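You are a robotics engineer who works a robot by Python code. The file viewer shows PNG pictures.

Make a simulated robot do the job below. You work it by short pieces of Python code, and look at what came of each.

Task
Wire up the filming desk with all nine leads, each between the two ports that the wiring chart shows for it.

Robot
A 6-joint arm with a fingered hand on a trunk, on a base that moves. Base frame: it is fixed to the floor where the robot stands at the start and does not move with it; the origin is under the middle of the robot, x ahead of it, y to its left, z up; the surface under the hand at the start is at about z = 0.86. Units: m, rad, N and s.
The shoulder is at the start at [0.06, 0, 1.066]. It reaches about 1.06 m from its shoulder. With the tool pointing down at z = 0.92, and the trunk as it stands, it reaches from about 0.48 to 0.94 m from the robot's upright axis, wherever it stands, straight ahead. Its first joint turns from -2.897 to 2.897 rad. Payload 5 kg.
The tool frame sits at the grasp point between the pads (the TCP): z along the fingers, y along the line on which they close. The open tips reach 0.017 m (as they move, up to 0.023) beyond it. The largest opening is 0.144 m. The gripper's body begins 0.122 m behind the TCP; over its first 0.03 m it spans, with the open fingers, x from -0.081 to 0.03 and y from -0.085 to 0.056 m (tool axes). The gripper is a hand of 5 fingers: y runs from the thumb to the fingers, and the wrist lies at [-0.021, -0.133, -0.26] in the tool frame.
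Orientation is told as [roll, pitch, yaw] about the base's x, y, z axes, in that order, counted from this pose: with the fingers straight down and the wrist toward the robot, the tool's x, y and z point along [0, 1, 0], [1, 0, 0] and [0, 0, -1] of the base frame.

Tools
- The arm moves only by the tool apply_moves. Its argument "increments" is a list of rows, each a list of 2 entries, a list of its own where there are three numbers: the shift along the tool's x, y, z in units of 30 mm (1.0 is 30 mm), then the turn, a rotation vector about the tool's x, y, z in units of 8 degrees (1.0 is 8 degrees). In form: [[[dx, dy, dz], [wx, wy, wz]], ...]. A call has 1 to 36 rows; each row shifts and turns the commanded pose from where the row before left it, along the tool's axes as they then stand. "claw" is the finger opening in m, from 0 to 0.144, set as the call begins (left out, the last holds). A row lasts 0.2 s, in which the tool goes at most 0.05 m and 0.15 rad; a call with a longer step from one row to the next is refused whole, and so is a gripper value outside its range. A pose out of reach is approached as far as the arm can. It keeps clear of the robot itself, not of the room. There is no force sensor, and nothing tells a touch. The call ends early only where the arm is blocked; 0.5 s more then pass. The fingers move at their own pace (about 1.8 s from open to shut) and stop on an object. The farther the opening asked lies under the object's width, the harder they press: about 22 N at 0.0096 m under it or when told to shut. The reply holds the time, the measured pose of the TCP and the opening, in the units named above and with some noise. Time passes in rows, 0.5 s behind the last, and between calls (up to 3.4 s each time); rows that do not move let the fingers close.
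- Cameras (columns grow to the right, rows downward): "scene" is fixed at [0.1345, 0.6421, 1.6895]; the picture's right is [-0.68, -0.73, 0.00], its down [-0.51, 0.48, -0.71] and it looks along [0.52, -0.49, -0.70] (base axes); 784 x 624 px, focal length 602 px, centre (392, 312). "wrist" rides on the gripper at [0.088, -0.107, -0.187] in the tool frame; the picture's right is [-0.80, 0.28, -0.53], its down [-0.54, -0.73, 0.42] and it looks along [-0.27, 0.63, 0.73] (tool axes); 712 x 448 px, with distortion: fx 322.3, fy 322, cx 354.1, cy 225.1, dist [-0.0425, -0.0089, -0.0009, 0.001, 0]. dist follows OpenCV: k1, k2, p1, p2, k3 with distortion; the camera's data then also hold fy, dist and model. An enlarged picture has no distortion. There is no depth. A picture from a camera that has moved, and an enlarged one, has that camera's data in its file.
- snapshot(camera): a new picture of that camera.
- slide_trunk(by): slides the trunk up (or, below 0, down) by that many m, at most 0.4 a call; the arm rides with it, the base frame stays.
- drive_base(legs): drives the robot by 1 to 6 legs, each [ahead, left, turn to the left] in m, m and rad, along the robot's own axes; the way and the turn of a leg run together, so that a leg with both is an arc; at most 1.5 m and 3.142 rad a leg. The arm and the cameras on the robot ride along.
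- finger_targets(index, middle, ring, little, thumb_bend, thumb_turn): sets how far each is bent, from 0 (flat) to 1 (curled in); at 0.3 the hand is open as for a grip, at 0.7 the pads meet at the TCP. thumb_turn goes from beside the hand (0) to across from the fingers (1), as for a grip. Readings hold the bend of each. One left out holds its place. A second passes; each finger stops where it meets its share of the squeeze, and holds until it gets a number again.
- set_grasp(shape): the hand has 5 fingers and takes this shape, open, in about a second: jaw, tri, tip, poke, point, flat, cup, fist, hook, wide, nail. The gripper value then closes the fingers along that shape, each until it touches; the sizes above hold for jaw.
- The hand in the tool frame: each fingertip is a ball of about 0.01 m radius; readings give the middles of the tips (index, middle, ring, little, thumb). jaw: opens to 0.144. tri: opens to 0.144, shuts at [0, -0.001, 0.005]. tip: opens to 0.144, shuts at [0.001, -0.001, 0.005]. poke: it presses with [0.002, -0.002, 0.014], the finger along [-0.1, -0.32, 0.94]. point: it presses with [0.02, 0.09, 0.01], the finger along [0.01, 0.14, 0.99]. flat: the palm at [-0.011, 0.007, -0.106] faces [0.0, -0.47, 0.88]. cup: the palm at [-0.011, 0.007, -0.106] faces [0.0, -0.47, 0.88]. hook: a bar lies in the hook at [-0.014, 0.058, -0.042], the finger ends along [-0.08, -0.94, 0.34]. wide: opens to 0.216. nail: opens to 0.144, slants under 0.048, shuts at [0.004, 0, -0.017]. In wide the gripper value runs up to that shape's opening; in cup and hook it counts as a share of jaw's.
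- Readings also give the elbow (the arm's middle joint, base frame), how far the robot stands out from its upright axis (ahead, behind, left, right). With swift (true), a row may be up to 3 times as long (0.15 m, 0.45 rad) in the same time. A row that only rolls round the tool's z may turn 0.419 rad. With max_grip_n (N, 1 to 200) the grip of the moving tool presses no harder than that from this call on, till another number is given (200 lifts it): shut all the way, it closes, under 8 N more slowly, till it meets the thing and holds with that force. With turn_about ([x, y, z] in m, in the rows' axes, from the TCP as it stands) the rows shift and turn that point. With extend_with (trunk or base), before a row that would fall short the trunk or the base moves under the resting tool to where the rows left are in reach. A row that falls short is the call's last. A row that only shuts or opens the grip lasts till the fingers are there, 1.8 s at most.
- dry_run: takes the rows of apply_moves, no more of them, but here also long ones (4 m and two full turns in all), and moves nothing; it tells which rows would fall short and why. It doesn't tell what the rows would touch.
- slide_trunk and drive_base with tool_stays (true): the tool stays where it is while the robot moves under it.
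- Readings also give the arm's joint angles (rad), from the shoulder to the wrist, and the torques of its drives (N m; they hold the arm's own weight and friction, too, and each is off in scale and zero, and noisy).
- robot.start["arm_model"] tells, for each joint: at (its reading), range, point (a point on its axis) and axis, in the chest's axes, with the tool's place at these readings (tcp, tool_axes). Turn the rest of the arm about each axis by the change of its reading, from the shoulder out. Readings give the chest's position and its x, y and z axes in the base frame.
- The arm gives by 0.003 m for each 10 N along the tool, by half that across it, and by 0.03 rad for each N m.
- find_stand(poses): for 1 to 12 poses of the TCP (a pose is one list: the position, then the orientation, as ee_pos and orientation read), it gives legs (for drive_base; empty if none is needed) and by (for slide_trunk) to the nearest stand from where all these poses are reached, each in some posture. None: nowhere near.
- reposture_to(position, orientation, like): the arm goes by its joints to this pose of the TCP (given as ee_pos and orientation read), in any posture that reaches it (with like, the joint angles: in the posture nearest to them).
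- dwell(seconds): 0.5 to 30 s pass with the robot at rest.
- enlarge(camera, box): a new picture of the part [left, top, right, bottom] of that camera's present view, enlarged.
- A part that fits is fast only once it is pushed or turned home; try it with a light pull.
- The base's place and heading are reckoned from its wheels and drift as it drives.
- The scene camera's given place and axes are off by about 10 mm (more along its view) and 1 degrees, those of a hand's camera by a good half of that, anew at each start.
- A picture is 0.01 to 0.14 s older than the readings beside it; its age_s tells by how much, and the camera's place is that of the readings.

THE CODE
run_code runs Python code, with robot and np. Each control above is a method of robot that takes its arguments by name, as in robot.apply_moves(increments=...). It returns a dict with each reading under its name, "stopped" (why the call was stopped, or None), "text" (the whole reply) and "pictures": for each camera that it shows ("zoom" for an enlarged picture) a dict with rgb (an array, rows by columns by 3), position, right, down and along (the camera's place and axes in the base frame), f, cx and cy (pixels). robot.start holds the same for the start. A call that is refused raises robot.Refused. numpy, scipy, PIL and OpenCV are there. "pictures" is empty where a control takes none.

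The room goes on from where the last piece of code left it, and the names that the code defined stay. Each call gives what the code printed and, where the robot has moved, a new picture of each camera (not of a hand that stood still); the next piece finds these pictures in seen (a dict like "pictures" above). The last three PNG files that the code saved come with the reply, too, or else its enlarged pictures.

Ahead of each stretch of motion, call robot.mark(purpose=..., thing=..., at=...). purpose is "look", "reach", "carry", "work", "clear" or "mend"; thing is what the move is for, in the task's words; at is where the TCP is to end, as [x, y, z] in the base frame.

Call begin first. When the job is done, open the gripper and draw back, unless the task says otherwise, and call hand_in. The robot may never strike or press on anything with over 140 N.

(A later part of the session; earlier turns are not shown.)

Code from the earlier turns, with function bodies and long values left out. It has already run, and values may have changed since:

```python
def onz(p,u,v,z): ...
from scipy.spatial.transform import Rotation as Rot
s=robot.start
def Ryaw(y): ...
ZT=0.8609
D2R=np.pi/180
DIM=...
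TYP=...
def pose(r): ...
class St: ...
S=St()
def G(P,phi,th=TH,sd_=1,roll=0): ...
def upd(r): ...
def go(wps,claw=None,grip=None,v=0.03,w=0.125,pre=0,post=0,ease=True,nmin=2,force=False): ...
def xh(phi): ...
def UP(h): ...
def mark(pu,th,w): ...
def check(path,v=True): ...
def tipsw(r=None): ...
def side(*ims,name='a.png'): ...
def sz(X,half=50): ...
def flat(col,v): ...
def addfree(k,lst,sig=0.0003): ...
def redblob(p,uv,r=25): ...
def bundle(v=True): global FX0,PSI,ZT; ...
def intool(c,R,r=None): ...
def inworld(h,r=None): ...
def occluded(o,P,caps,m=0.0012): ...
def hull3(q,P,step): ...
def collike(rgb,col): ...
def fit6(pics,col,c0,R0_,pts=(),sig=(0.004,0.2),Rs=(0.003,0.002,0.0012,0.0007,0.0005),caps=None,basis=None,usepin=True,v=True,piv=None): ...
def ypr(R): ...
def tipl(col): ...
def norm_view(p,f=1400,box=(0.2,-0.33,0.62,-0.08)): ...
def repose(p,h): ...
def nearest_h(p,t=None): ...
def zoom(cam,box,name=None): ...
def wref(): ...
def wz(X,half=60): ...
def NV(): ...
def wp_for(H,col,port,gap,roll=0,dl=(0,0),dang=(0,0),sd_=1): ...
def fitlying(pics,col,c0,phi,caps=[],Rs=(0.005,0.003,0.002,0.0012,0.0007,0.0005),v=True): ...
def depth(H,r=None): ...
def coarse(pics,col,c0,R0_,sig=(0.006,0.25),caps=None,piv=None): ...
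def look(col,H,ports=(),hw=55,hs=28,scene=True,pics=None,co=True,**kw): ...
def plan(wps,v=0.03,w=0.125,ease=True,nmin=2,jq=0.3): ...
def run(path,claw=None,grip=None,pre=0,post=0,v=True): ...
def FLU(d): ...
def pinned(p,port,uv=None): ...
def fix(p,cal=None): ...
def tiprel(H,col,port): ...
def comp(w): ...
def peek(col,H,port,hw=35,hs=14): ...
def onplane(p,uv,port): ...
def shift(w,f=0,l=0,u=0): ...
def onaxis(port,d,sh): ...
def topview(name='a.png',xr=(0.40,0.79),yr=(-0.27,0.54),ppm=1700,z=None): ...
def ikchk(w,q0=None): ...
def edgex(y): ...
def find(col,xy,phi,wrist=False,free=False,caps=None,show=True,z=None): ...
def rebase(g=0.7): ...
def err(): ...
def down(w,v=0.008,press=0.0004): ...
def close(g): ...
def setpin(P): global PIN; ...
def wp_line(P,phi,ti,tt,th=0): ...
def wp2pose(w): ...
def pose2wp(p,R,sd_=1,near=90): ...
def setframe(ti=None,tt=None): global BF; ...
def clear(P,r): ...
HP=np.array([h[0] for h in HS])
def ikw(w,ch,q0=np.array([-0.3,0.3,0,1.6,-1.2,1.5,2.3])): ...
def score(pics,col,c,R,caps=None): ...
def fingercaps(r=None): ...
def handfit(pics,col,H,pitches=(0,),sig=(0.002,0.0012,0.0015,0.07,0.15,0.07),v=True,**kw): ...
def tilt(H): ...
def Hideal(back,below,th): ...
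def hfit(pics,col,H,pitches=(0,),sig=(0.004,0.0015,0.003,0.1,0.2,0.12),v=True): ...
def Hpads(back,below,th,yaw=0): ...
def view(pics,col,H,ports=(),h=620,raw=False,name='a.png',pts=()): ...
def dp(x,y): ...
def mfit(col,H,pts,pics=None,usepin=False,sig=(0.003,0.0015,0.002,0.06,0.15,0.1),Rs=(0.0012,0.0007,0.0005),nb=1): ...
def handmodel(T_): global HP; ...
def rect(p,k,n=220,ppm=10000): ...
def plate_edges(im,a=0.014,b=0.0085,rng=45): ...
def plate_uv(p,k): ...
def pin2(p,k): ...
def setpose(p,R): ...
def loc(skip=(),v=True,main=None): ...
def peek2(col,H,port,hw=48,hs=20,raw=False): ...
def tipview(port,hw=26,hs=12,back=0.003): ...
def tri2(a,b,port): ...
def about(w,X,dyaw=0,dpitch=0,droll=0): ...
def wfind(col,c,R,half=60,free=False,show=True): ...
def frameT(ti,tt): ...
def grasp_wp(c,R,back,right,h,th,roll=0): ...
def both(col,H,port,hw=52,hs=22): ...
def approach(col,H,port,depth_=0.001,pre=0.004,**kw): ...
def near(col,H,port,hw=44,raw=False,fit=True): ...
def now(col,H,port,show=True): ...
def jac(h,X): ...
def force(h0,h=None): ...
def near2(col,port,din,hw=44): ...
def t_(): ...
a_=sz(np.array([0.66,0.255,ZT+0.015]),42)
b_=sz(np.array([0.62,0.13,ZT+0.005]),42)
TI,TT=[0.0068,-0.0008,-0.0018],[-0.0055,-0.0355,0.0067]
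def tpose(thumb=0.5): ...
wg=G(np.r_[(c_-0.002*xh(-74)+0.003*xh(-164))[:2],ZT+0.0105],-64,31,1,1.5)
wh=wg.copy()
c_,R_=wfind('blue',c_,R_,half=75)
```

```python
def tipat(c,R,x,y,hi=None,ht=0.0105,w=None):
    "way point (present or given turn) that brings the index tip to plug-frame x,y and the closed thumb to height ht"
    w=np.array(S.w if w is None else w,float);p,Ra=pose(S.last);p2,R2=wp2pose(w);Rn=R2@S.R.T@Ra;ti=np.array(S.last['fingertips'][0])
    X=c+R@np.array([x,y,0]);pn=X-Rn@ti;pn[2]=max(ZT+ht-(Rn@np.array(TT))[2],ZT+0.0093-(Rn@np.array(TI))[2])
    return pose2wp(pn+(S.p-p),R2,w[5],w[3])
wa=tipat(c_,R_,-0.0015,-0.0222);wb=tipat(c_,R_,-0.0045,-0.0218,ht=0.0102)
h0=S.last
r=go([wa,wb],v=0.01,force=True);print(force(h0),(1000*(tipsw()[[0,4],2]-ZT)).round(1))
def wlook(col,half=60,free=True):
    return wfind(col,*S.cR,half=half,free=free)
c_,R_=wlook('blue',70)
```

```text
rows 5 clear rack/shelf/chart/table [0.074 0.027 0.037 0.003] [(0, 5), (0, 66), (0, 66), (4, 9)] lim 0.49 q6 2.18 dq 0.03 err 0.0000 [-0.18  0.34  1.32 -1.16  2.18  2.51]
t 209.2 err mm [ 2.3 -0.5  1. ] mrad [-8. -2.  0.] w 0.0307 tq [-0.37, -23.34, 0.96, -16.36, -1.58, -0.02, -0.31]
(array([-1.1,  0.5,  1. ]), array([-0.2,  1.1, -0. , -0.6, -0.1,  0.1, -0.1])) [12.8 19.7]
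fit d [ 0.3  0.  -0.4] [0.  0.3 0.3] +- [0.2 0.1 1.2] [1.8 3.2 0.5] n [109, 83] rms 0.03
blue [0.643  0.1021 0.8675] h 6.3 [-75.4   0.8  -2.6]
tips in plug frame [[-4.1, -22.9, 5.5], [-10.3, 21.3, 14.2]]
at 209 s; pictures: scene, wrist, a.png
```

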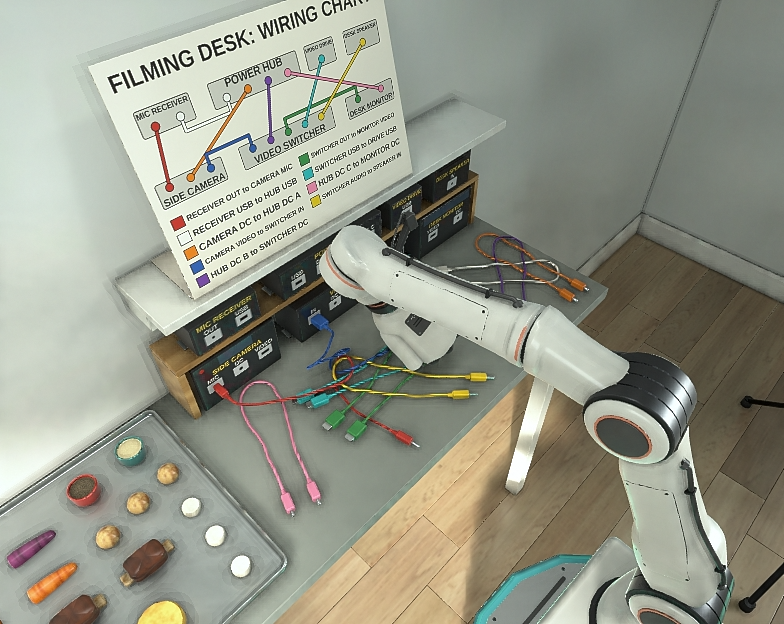

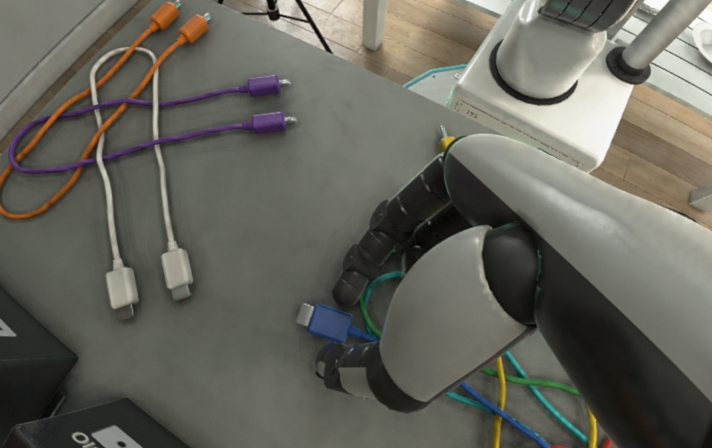

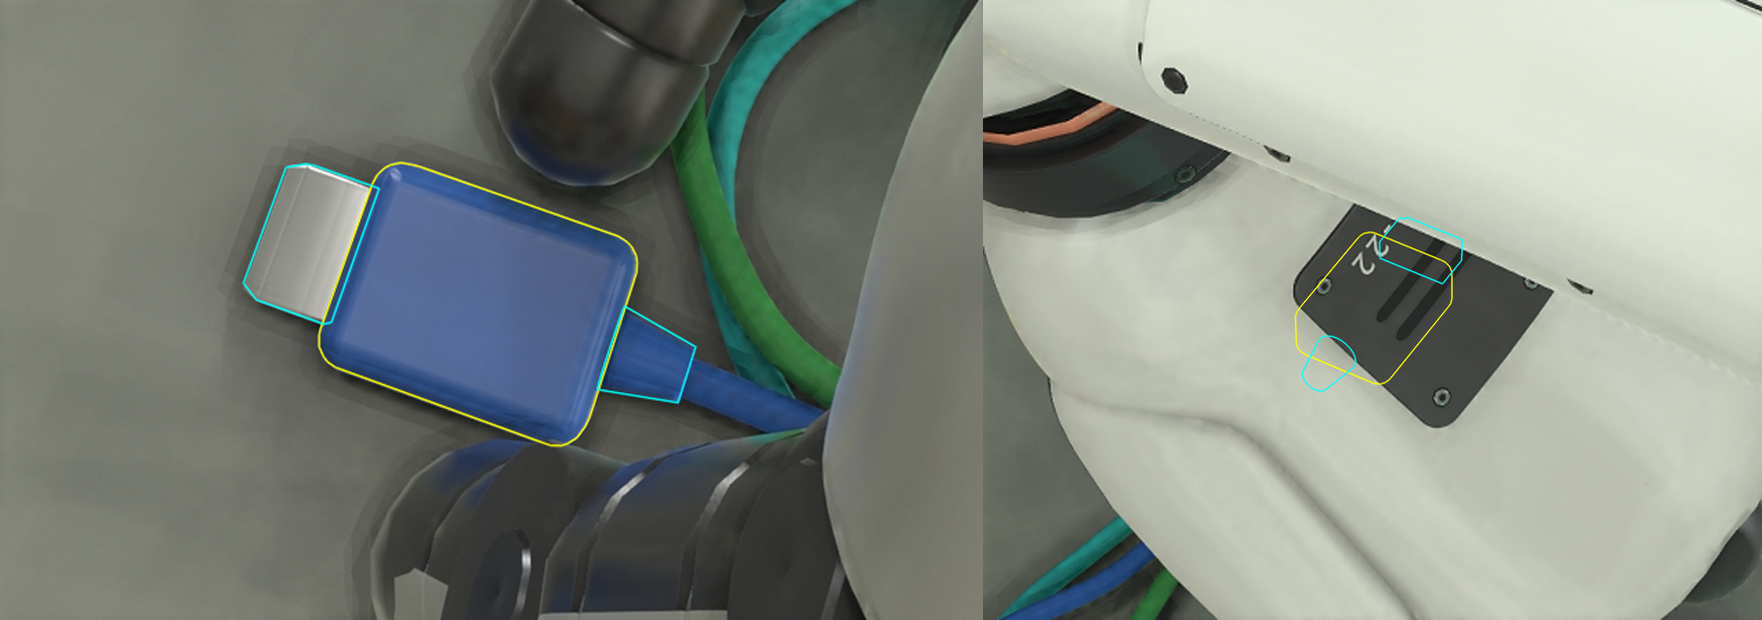

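```python
wa=S.w.copy();wa[:3]+=0.002*xh(-75)+0.0015*xh(15)-UP(0.0027)
r=run([wa]);print(force(h0),(1000*(tipsw()[[0,4],2]-ZT)).round(1))
r=robot.finger_targets(thumb_bend=0.7);upd(r);print(r['t'],r['fingertips'][0],r['fingertips'][4],force(h0),(1000*(tipsw()[[0,4],2]-ZT)).round(1))
c_,R_=wlook('blue',70)
```

```text
t 209.7 err mm [ 0.3 -0.3  1.3] mrad [-8. -2. -2.] w 0.0297 tq [0.21, -22.32, 1.06, -15.79, -1.3, -0.15, -0.29]
(array([-0.2,  0.2, -1.1]), array([ 0.2,  0.8,  0.1, -0.7,  0. ,  0.1,  0. ])) [10.2 17.3]
210.9 [0.0081, -0.0006, -0.0026] [-0.0041, -0.0363, 0.0074] (array([-2.8,  0.4, -5. ]), array([-0.2,  0.6, -0.4, -0.3, -0. ,  0. ,  0. ])) [9.2 9.5]
fit d [ 0.   0.1 -0.6] [ 0.6 -0.3  0.2] +- [0.2 0.3 1.1] [6.7 2.8 0.5] n [73, 83] rms 0.03
blue [0.6374 0.1005 0.8668] h 5.6 [-74.6  -0.3  -1.4]
tips in plug frame [[-1.8, -18.7, 3.2], [-7.9, 19.8, 4.5]]
at 211 s; pictures: scene, wrist, a.png
```

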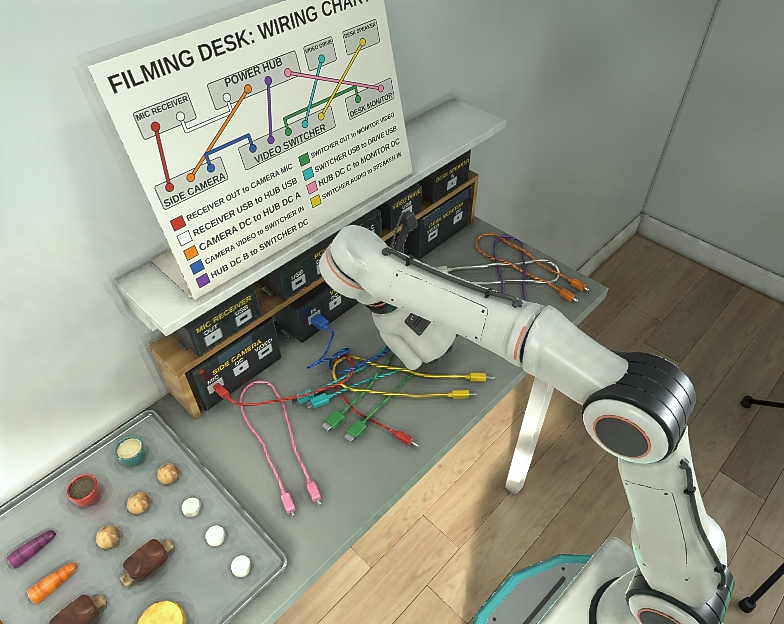

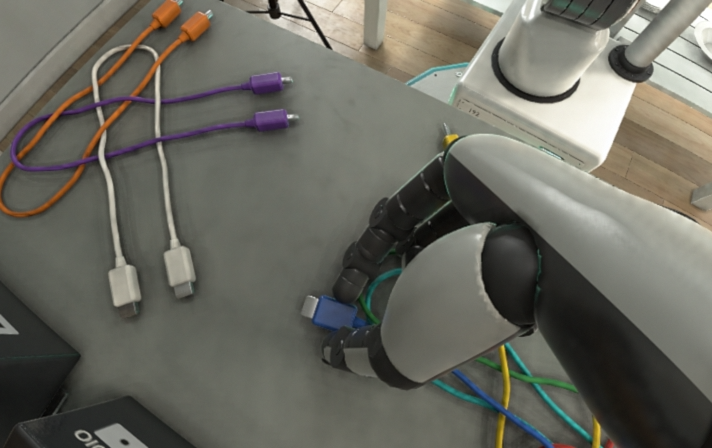

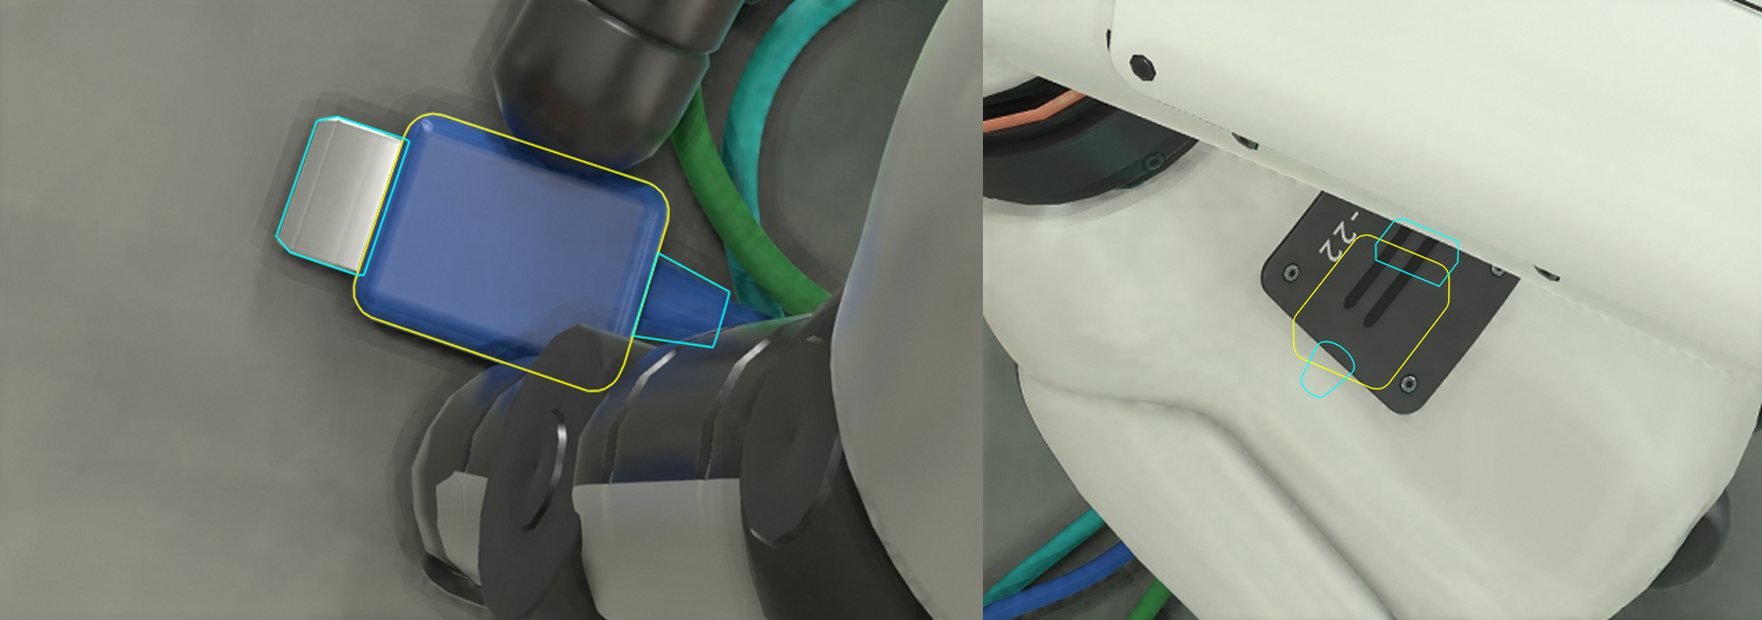

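```python
H=intool(c_,R_)
w1=S.w.copy();w1[:3]+=UP(0.008)+0.004*xh(-75)
w2=G([0.640,0.072,ZT+0.02],-24,38,1,0.5);w3=G([0.640,0.070,ZT+0.0098],-18,39,1,0)
w3[:3]-=err()*[1,1,0]
mark('carry','blue lead',wp_for(H,'blue','cam_vid',0))
r=go([w1,w2,w3],v=0.02,force=True,grip=None);print(force(h0),(1000*(tipsw()[[0,4],2]-ZT)).round(1),r['fingertips'][0],r['fingertips'][4])
c_,R_=inworld(H);c_[2]=ZT+0.007;S.cR=(c_,Ryaw(ypr(R_)[0]*D2R));c_,R_=wlook('blue',60)
```

```text
rows 9 clear rack/shelf/chart/table [ 0.076  0.028  0.037 -0.005] [(0, 5), (0, 50), (0, 50), (8, 11)] lim 0.52 q6 1.34 dq 0.13 err 0.0000 [-0.06 -0.03  1.82 -0.96  1.34  2.21]
t 213.0 err mm [ 1.9 -0.5  3.2] mrad [-2. -2.  0.] w 0.0225 tq [-0.02, -14.68, 0.62, -15.83, -1.72, -0.48, -0.37]
(array([ 7.2, -3.2, -8.1]), array([-1.2,  3.9, -0.4, -2.6, -0.2,  0.4, -0.1])) [11.8 10.7] [0.0081, 0.0013, -0.0003] [-0.0071, -0.0328, 0.0072]
fit d [ 0.2 -0.2 -0.1] [-0.  -1.9  0.6] +- [0.3 0.2 1.2] [4.7 3.2 0.7] n [68, 68] rms 0.07
blue [0.6449 0.0653 0.8682] h 6.9 [-18.1  -2.4  -1.4]
tips in plug frame [[-3.7, -18.1, 4.5], [-6.7, 19.8, 4.6]]
at 213 s; pictures: scene, wrist, a.png
```

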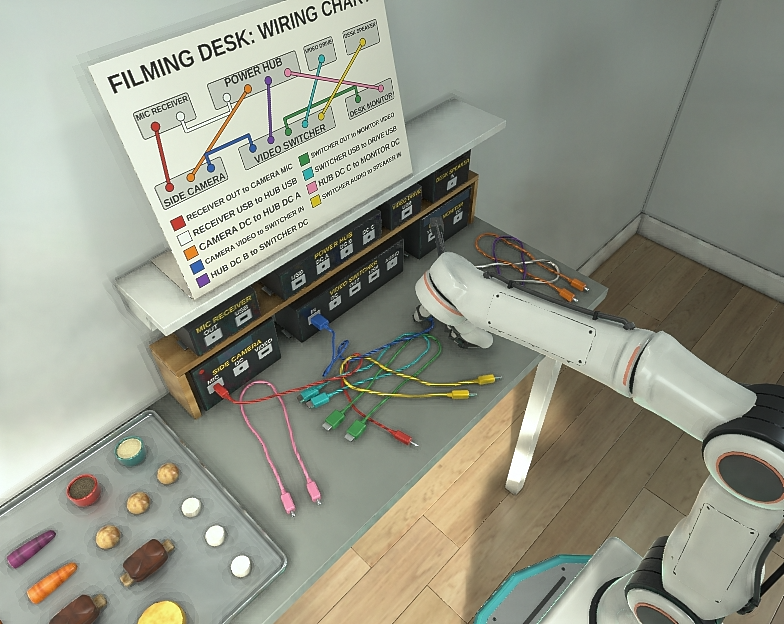

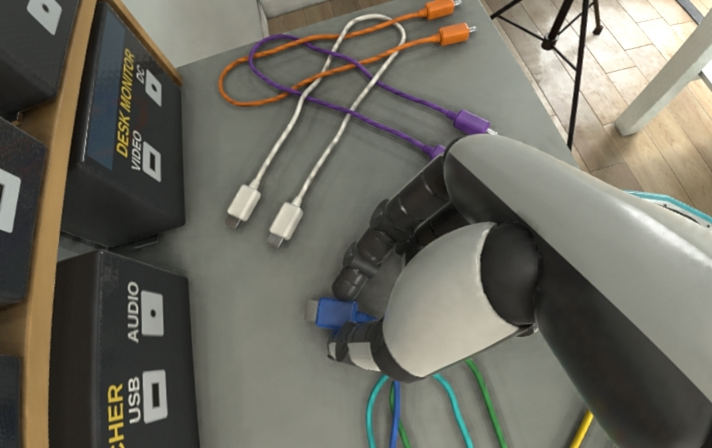

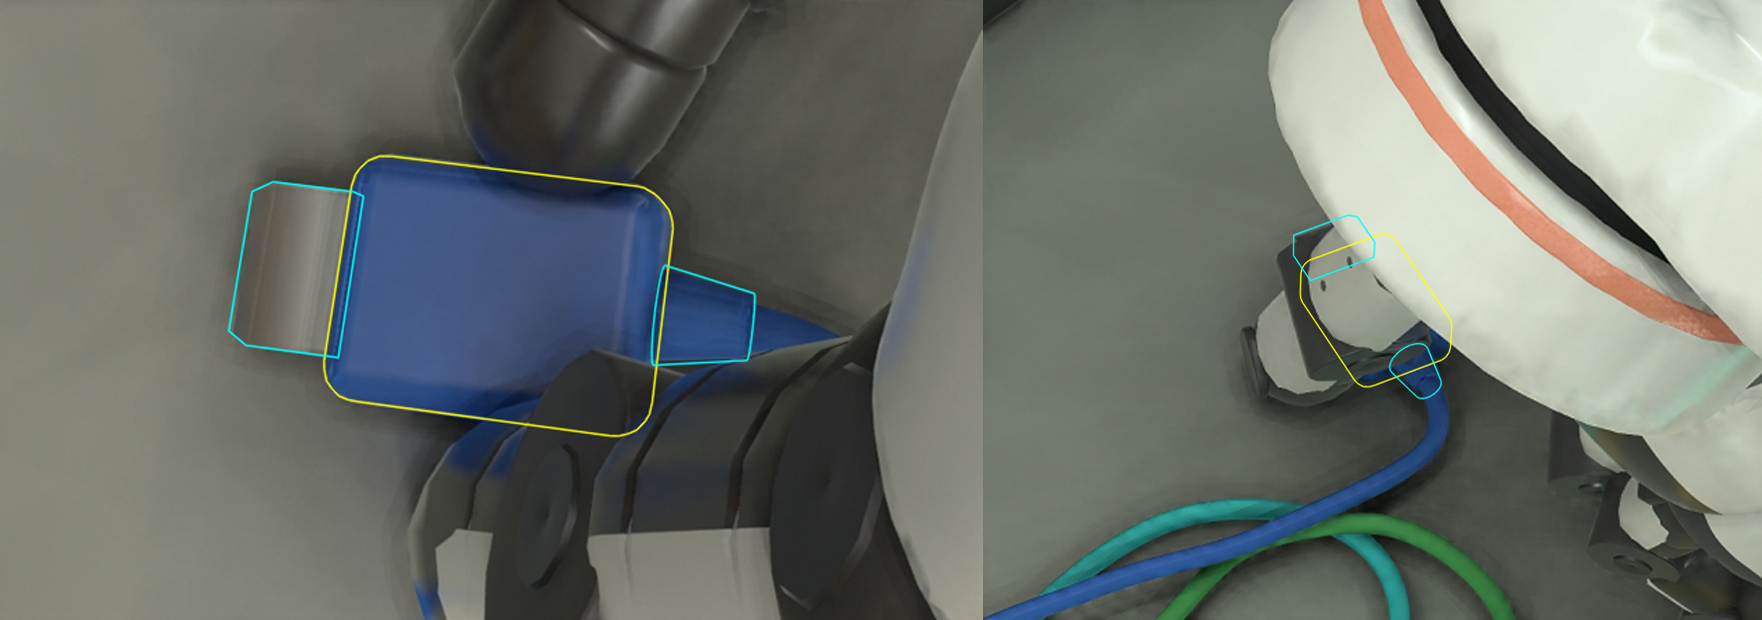

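```python
H=intool(c_,R_)
wa=S.w.copy();wa[2]+=0.005
r=run([wa],grip=28)
r=robot.finger_targets(index=0.78,thumb_bend=0.72);upd(r);print(r['t'],r['fingertips'][0],r['fingertips'][4],r['bend'])
def refit(col,H,half=55,show=True,**kw):
    F=np.array(S.last['fingertips']);c,R=inworld(H);pics=[wz(c,half)]
    H2=hfit(pics,col,H,**kw)
    if show: view(pics+[sz(c,30)],col,H2)
    return H2
H=refit('blue',H,sig=(0.003,0.003,0.0015,0.06,0.08,0.12))
```

```text
t 213.7 err mm [ 0.3 -0.   0.5] mrad [-0.  0. -2.] w 0.0212 tq [-0.59, -16.31, 0.53, -17.74, -2.39, -0.93, -0.26]
214.7 [0.0095, 0.0094, 0.0029] [-0.0018, -0.0242, 0.0057] [0.71, 1.0, 1.0, 1.0, 0.7, 1.0]
starts [(0.68, [-18.1, -4.0, -0.3])]
plug [0.6423 0.059  0.8728] [-18.1  -4.   -0.3] tilt in hand 35.2
tips in plug frame (mm) [[-2.2, -18.5, 0.3], [-4.9, 16.7, 5.1]]
at 215 s; pictures: scene, wrist, a.png
```

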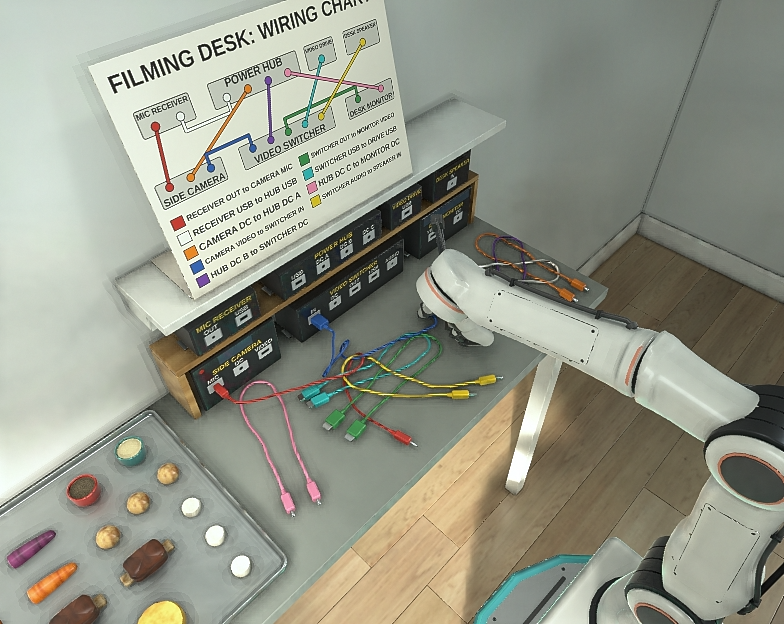

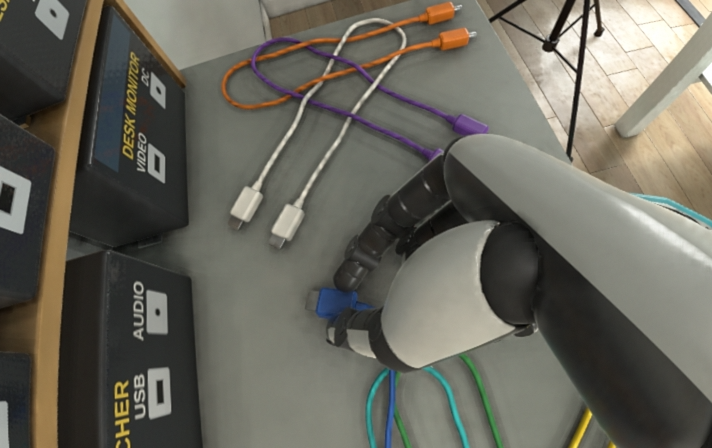

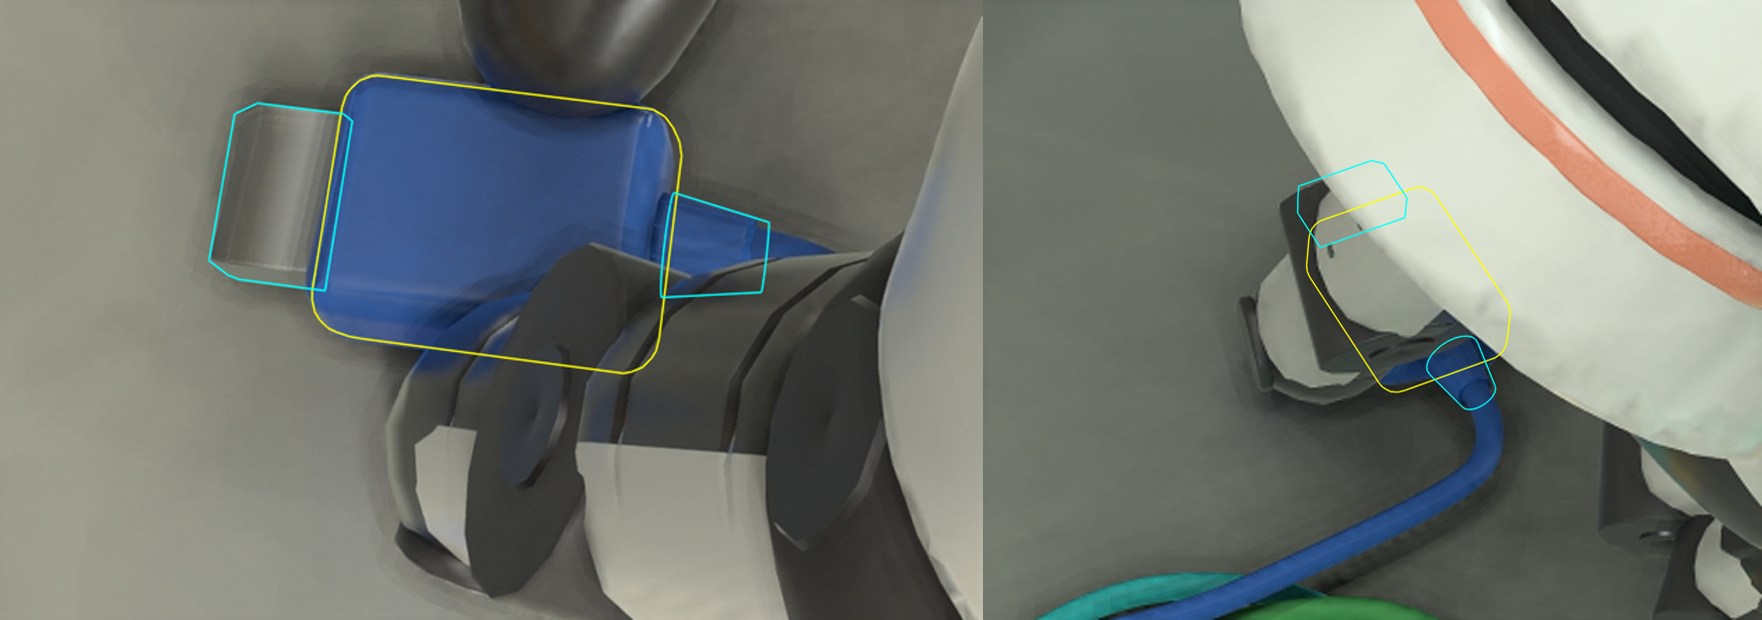

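```python
def carryH(H,F0,F1):
    F0,F1=np.array(F0),np.array(F1);m0=F0[0]-F0[4];m1=F1[0]-F1[4];m0/=np.linalg.norm(m0);m1/=np.linalg.norm(m1)
    ax=np.cross(m0,m1);dR=Rot.from_rotvec(ax/max(np.linalg.norm(ax),1e-9)*np.arcsin(np.linalg.norm(ax))).as_matrix()
    return (F1[0]+F1[4])/2+dR@(H[0]-(F0[0]+F0[4])/2),dR@H[1]
def t_():
    global H
    h=S.hist[-3];Hprev=intool(*S.cR,r=h);Hc=carryH(Hprev,h['fingertips'],S.last['fingertips']);print(tilt(Hc),ypr(inworld(Hc)[1]))
    pics=S.pics
    H=hfit(pics[:1],'blue',Hc,pitches=(0,6,12),sig=(0.003,0.002,0.0015,0.05,0.12,0.12))
    H2=mfit('blue',H,[((-22,0,0),(751,252))],pics=pics[:1],usepin=True,sig=(0.003,0.002,0.0015,0.05,0.12,0.12));H=H2
    view(pics,'blue',H)
t_()
```

```text
37.4672672213906 [-18.2  -1.8   7.3]
starts [(0.84, [-18.4, -0.3, 8.1]), (0.85, [-18.4, 1.6, 8.3]), (0.84, [-18.5, 3.0, 8.2])]
plug [0.6432 0.0585 0.87  ] [-18.4   1.6   8.3] tilt in hand 40.8
tips in plug frame (mm) [[-3.3, -17.6, 5.5], [-6.6, 17.8, 4.7]]
fit d [ 0.2 -0.1 -0.2] [1. 1. 0.] +- [0.3 0.3 1.2] [2.4 1.8 0.5] n [55, 76] rms 0.08
ypr [-18.2   2.6   9.3] tilt 41.8 res px [[0.2, 0.0]]
tips in plug frame (mm) [[-3.6, -17.4, 6.0], [-6.8, 18.0, 4.5]]
at 215 s; pictures: a.png
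```

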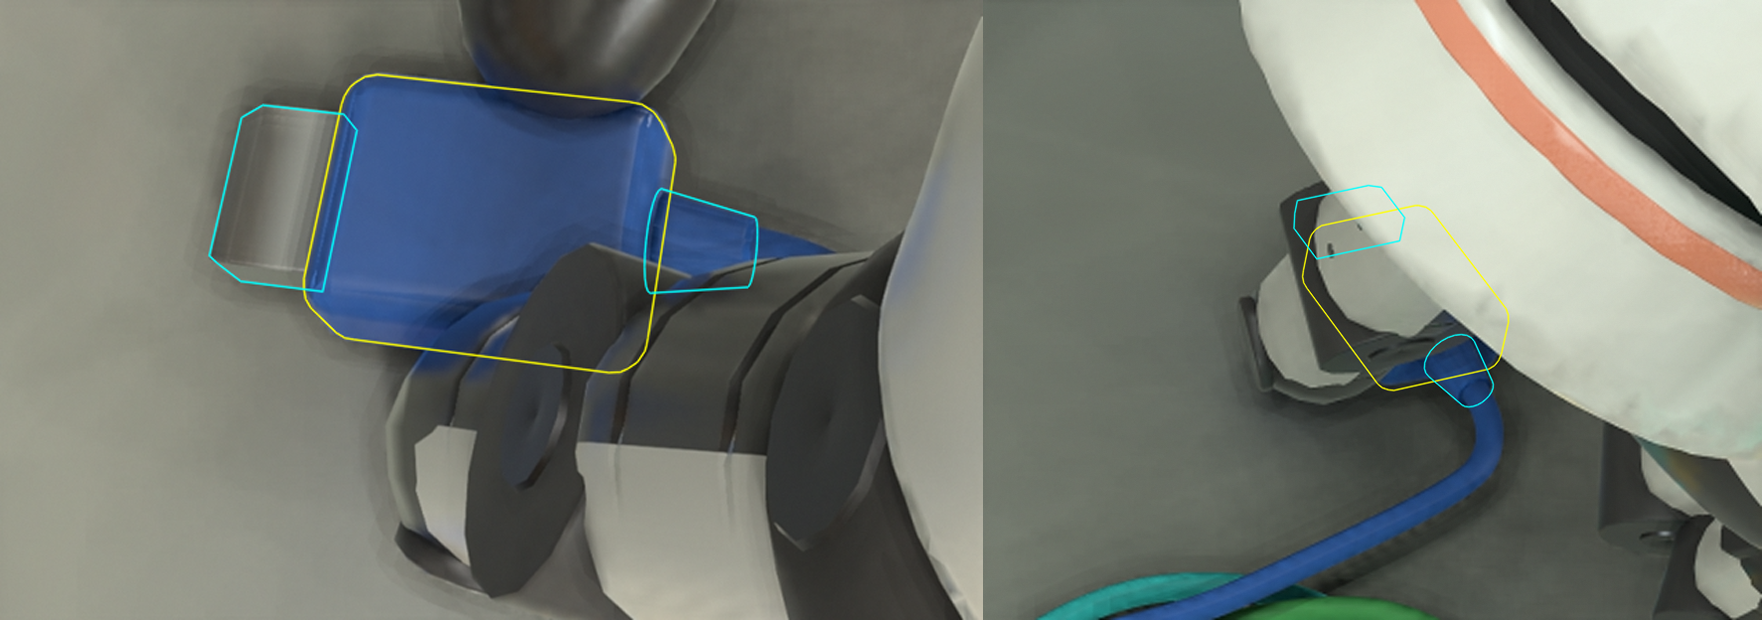

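```python
def reframe():
    F=S.last['fingertips'];frameT(F[0],F[4]);HP[0]=F[0];HP[1]=F[4];HP[2]=np.array(F[0])+[0,0.015,-0.014];HP[5]=np.array(F[4])+[0,-0.018,-0.027]
reframe()
wg=wp_for(H,'blue','cam_vid',0.012);print(S.w,wg);check([wp_for(H,'blue','cam_vid',-0.006)])
w1=S.w.copy();w1[:3]+=[0,0.015,0.04]
w2=G([0.645,0.20,ZT+0.115],-8,42,1,wg[6]/2);w3=shift(wg,-0.025,-0.01,0.03)
r=go([w1,w2,w3,wg],v=0.04)
def standoff(col,H,port,**kw):
    loc(main=port);pics=both(col,H,port,62)
    H=hfit(pics[:1],col,H,sig=(0.002,0.002,0.001,0.03,0.05,0.1),**kw);print('tip',*tiprel(H,col,port));view(pics,col,H,[port]);return H
H=standoff('blue',H,'cam_vid')
```

```text
[  0.6376   0.0596   0.8723 -13.3598  39.149    1.       7.1701] [ 0.7051  0.353   0.9126  7.585  41.0983  1.     -2.3391]
rows 1 clear rack/shelf/chart/table [0.009 0.031 0.035 0.043] [(0, 0), (0, 18), (0, 18), (0, 13)] lim 0.87 q6 1.62 dq 0.50 err 0.0000 [-0.56  0.34  1.32 -1.22  1.62  2.13]
rows 12 clear rack/shelf/chart/table [0.027 0.045 0.052 0.018] [(11, 0), (11, 18), (11, 18), (0, 11)] lim 0.80 q6 1.40 dq 0.11 err 0.0000 [-0.57  0.29  1.38 -1.23  1.62  2.15]
t 217.5 err mm [ 1.6  1.1 -2.2] mrad [-5. -1. -0.] w 0.0018 tq [0.04, -24.56, 0.94, -17.19, -2.7, -0.98, -0.28]
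loc d [-0.5 -1.4  2.7] [ 0.  2. -2.] +- [0.1 0.1 0.2] {'rec_usb': 0.09, 'cam_dc': 0.02, 'cam_vid': 0.02, 'hub_usb': 0.01, 'hub_a': 0.07, 'sw_in': 0.04, 'sw_dc': 0.09}
port not found in scene
starts [(0.03, [2.9, 0.1, -0.2])]
plug [0.7114 0.3528 0.9078] [ 2.9  0.1 -0.2] tilt in hand 41.3
tips in plug frame (mm) [[-5.6, -11.3, 8.3], [-6.1, 5.1, 5.6]]
tip [-10.96   0.06   0.37] [ 2.9  0.1 -0.2]
at 217 s; pictures: scene, wrist, a.png
```

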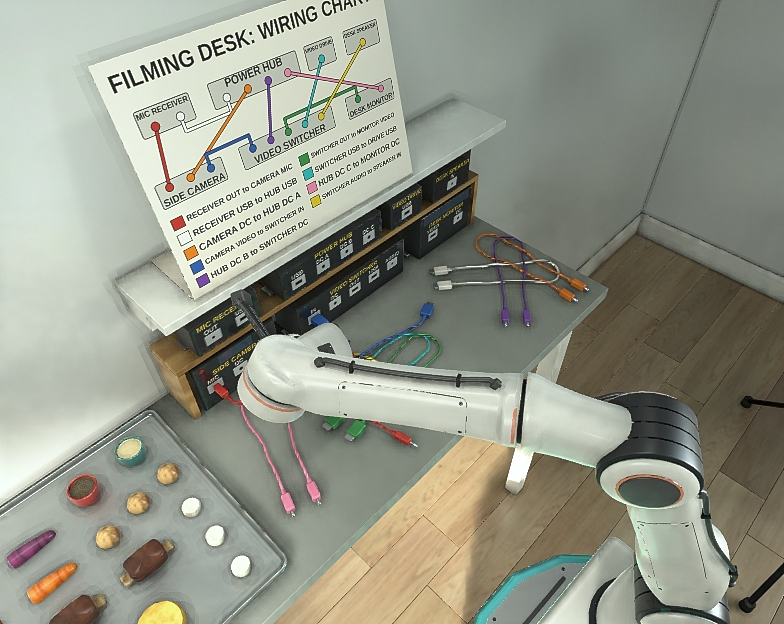

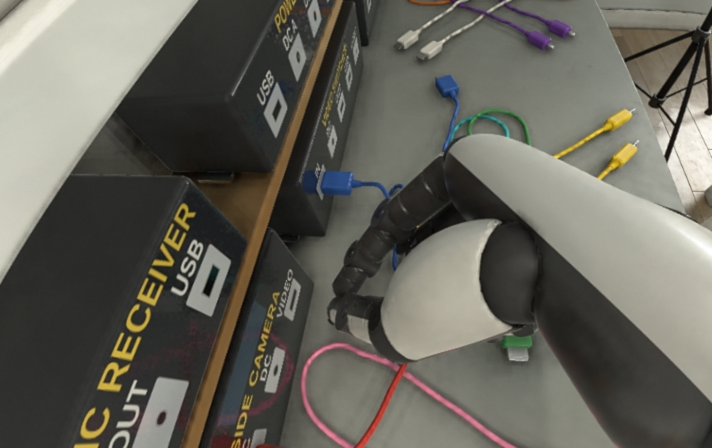

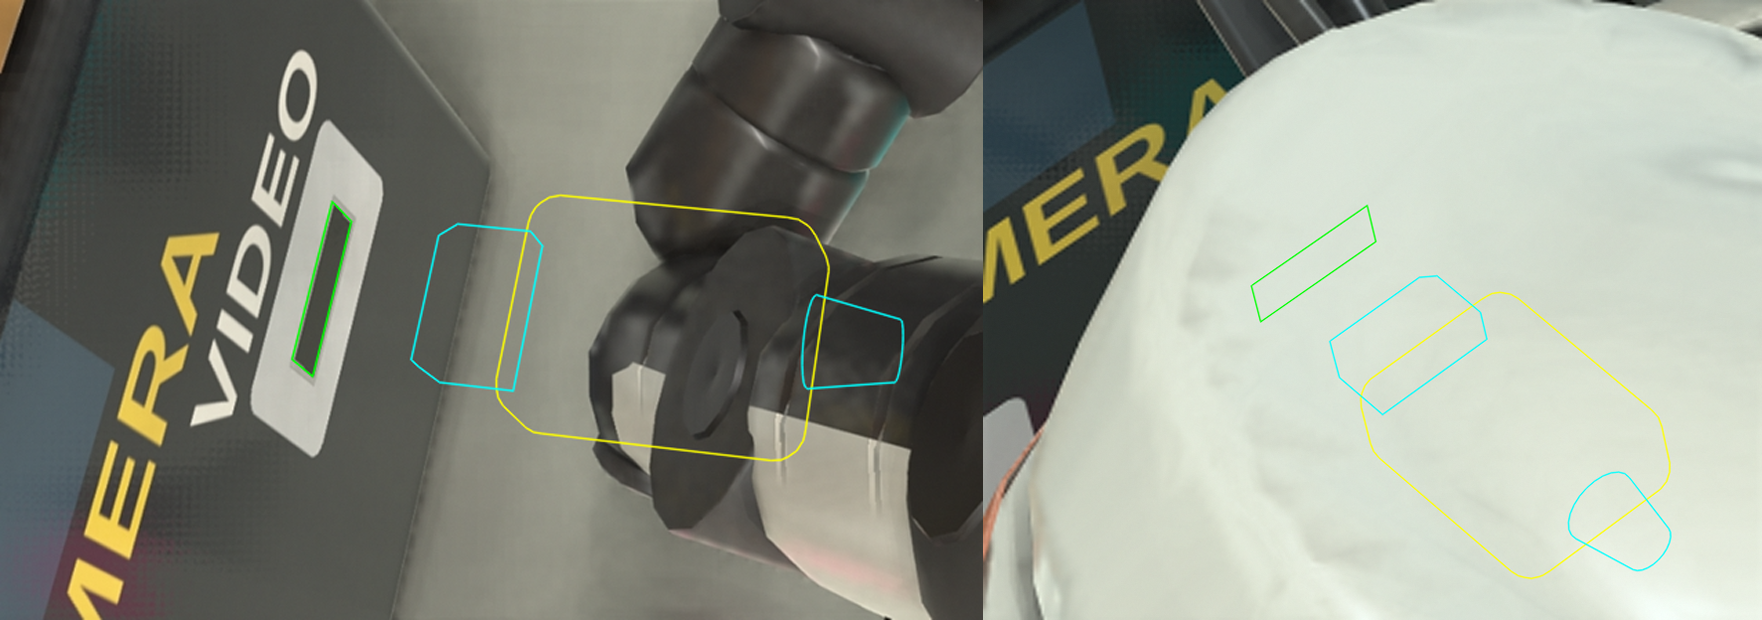

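```python
pz=s['pictures']['scene'];X=onz(fix(pz),427,311,ZT+0.007);print(X)
c_,R_=find('blue',X[:2],-55,wrist=False,free=True,caps=[]);im1=S.ims[0]
cR1,RR1=find('red',[0.483,0.283],-170,caps=[],show=False);side(im1,S.ims[0],sz(c_,60)['rgb'])
frameT(TI,TT);handmodel(True)
check([G(np.r_[cR1[:2],ZT+0.0185],10,48)])
```

```text
[0.6476 0.0607 0.8682]
blue [0.6484 0.0598 0.8672] [-64.3   1.6   0.7] d 0.110
red [0.4811 0.286  0.8675] [-167.    -0.     0.1] d 0.267
rows 1 clear rack/shelf/chart/table [ 0.252  0.289  0.29  -0.005] [(0, 0), (0, 18), (0, 18), (0, 11)] lim 0.27 q6 1.29 dq 0.91 err 0.0000 [-0.63 -0.52  2.29 -1.06  1.29  2.4 ]
at 217 s; pictures: none, as the robot has not moved
```

```python
wg=G(np.r_[(c_-0.006*xh(-64)+0.002*xh(-154))[:2],ZT+0.0105],-60,29,1,1.0)
mark('mend','blue lead',wg)
tpose()
wh=wg.copy();wh[2]=ZT+0.032
w1=shift(S.w,-0.03,-0.01,0.04);w2=G([0.645,0.19,ZT+0.105],-25,36)
r=go([w1,w2,wh],grip=10,v=0.04)
c_,R_=wfind('blue',c_,R_,half=75)
```

```text
t 218.7 [0.0079, -0.0034, -0.0021] [-0.0015, -0.0496, 0.0041]
rows 13 clear rack/shelf/chart/table [0.04  0.026 0.035 0.028] [(0, 1), (12, 66), (12, 66), (12, 9)] lim 0.66 q6 1.66 dq 0.08 err 0.0000 [-0.08  0.34  1.25 -1.19  2.2   2.3 ]
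t 221.8 err mm [ 0.  -0.5 -1.2] mrad [-2.  0. -3.] w 0.0328 tq [-0.59, -23.2, 0.57, -16.08, -1.69, -0.19, -0.26]
fit d [ 0.3  0.  -0.2] [-0.   0.  -0.2] +- [0.1 0.1 1. ] [1.1 1.1 0.5] n [83, 84] rms 0.02
blue [0.647  0.0619 0.8673] h 6.0 [-65.    1.7   0.7]
tips in plug frame [[-1.2, -18.4, 26.3], [-1.4, 28.0, 32.5]]
at 222 s; pictures: scene, wrist, a.png
```

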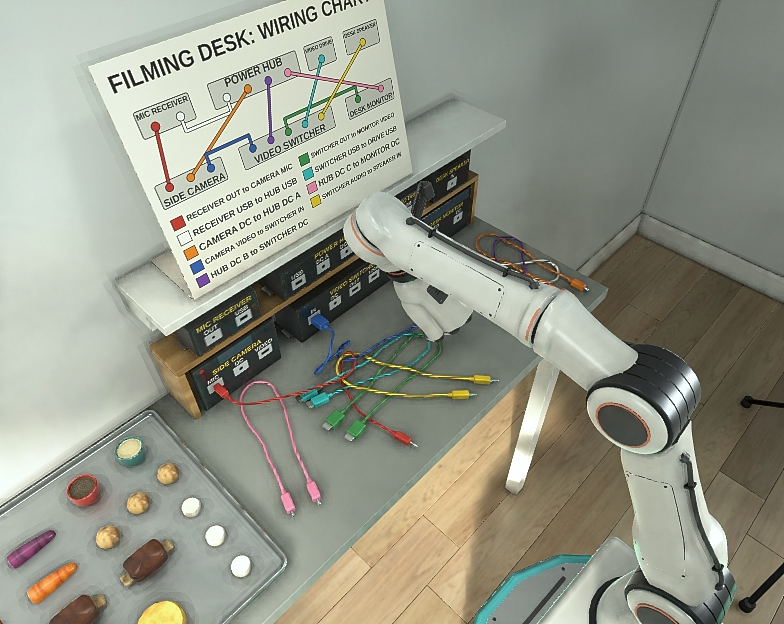

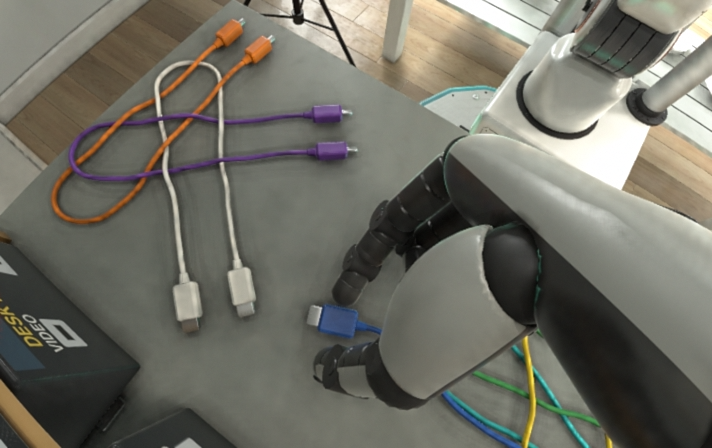

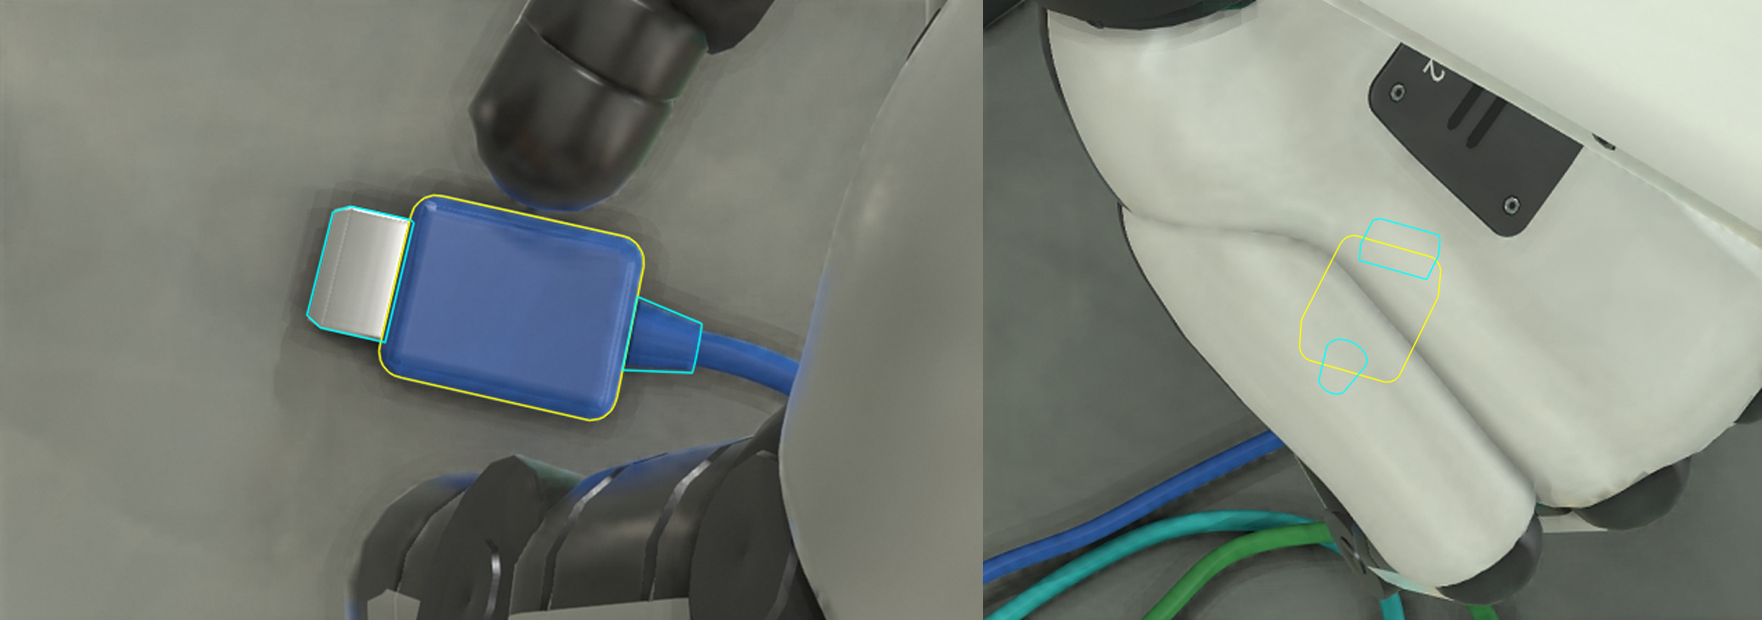

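```python
def pick(col,c,R,x=-0.005,gap=0.0018,dz=-0.0019,thumb=0.7,half=60):
    w=tipat(c,R,x,-(DIM[TYP[col]][1]/2+0.0095+gap));w[2]+=dz
    h0=S.last;r=go([w],v=0.01,force=True);print(force(h0)[0],(1000*(tipsw()[[0,4],2]-ZT)).round(1))
    r=robot.finger_targets(thumb_bend=thumb);upd(r);print(r['t'],r['fingertips'][0],r['fingertips'][4],r['bend'],force(h0)[0],(1000*(tipsw()[[0,4],2]-ZT)).round(1))
    ph=ypr(R)[0];c=c-gap*xh(ph+90)*1.5;R=Ryaw(ph*D2R)
    pics=[wz(c,half)];sig=(0.004,0.004,0.0012,0.03,0.03,0.2)
    c,R=coarse(pics,col,c,R,sig=sig);c,R=fit6(pics,col,c,R,sig=sig,Rs=(0.002,0.0012,0.0007,0.0005))
    print(col,c,'h %.1f'%(1000*(c[2]-ZT)),ypr(R));H=intool(c,R);depth(H);print('tilt %.1f'%tilt(H));view(pics+[sz(c,40)],col,H);return H
H=pick('blue',c_,R_)
```

```text
rows 5 clear rack/shelf/chart/table [0.072 0.027 0.036 0.005] [(0, 5), (0, 66), (0, 66), (4, 9)] lim 0.62 q6 2.12 dq 0.03 err 0.0000 [-0.09  0.32  1.33 -1.13  2.12  2.39]
t 223.0 err mm [ 2.1 -0.2 -0.3] mrad [-5.  1.  1.] w 0.0328 tq [-0.14, -23.47, 0.76, -15.92, -1.56, -0.21, -0.2]
[-0.  -0.  -0.2] [10.4 17.2]
224.3 [0.0065, -0.0008, -0.002] [-0.0033, -0.0349, 0.0065] [0.73, 1.0, 1.0, 1.0, 0.68, 1.0] [-1.3  0.4 -3.5] [11.4 12.8]
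fit d [ 0.2 -0.   0. ] [-0.2  0.2  0.1] +- [0.2 0.2 0.9] [1.7 1.6 0.7] n [67, 84] rms 0.06
blue [0.6455 0.06   0.8675] h 6.3 [-62.9   0.3  -0.2]
tips in plug frame (mm) [[-7.0, -18.0, 5.0], [-7.0, 18.4, 6.6]]
tilt 29.6
at 224 s; pictures: scene, wrist, a.png
```

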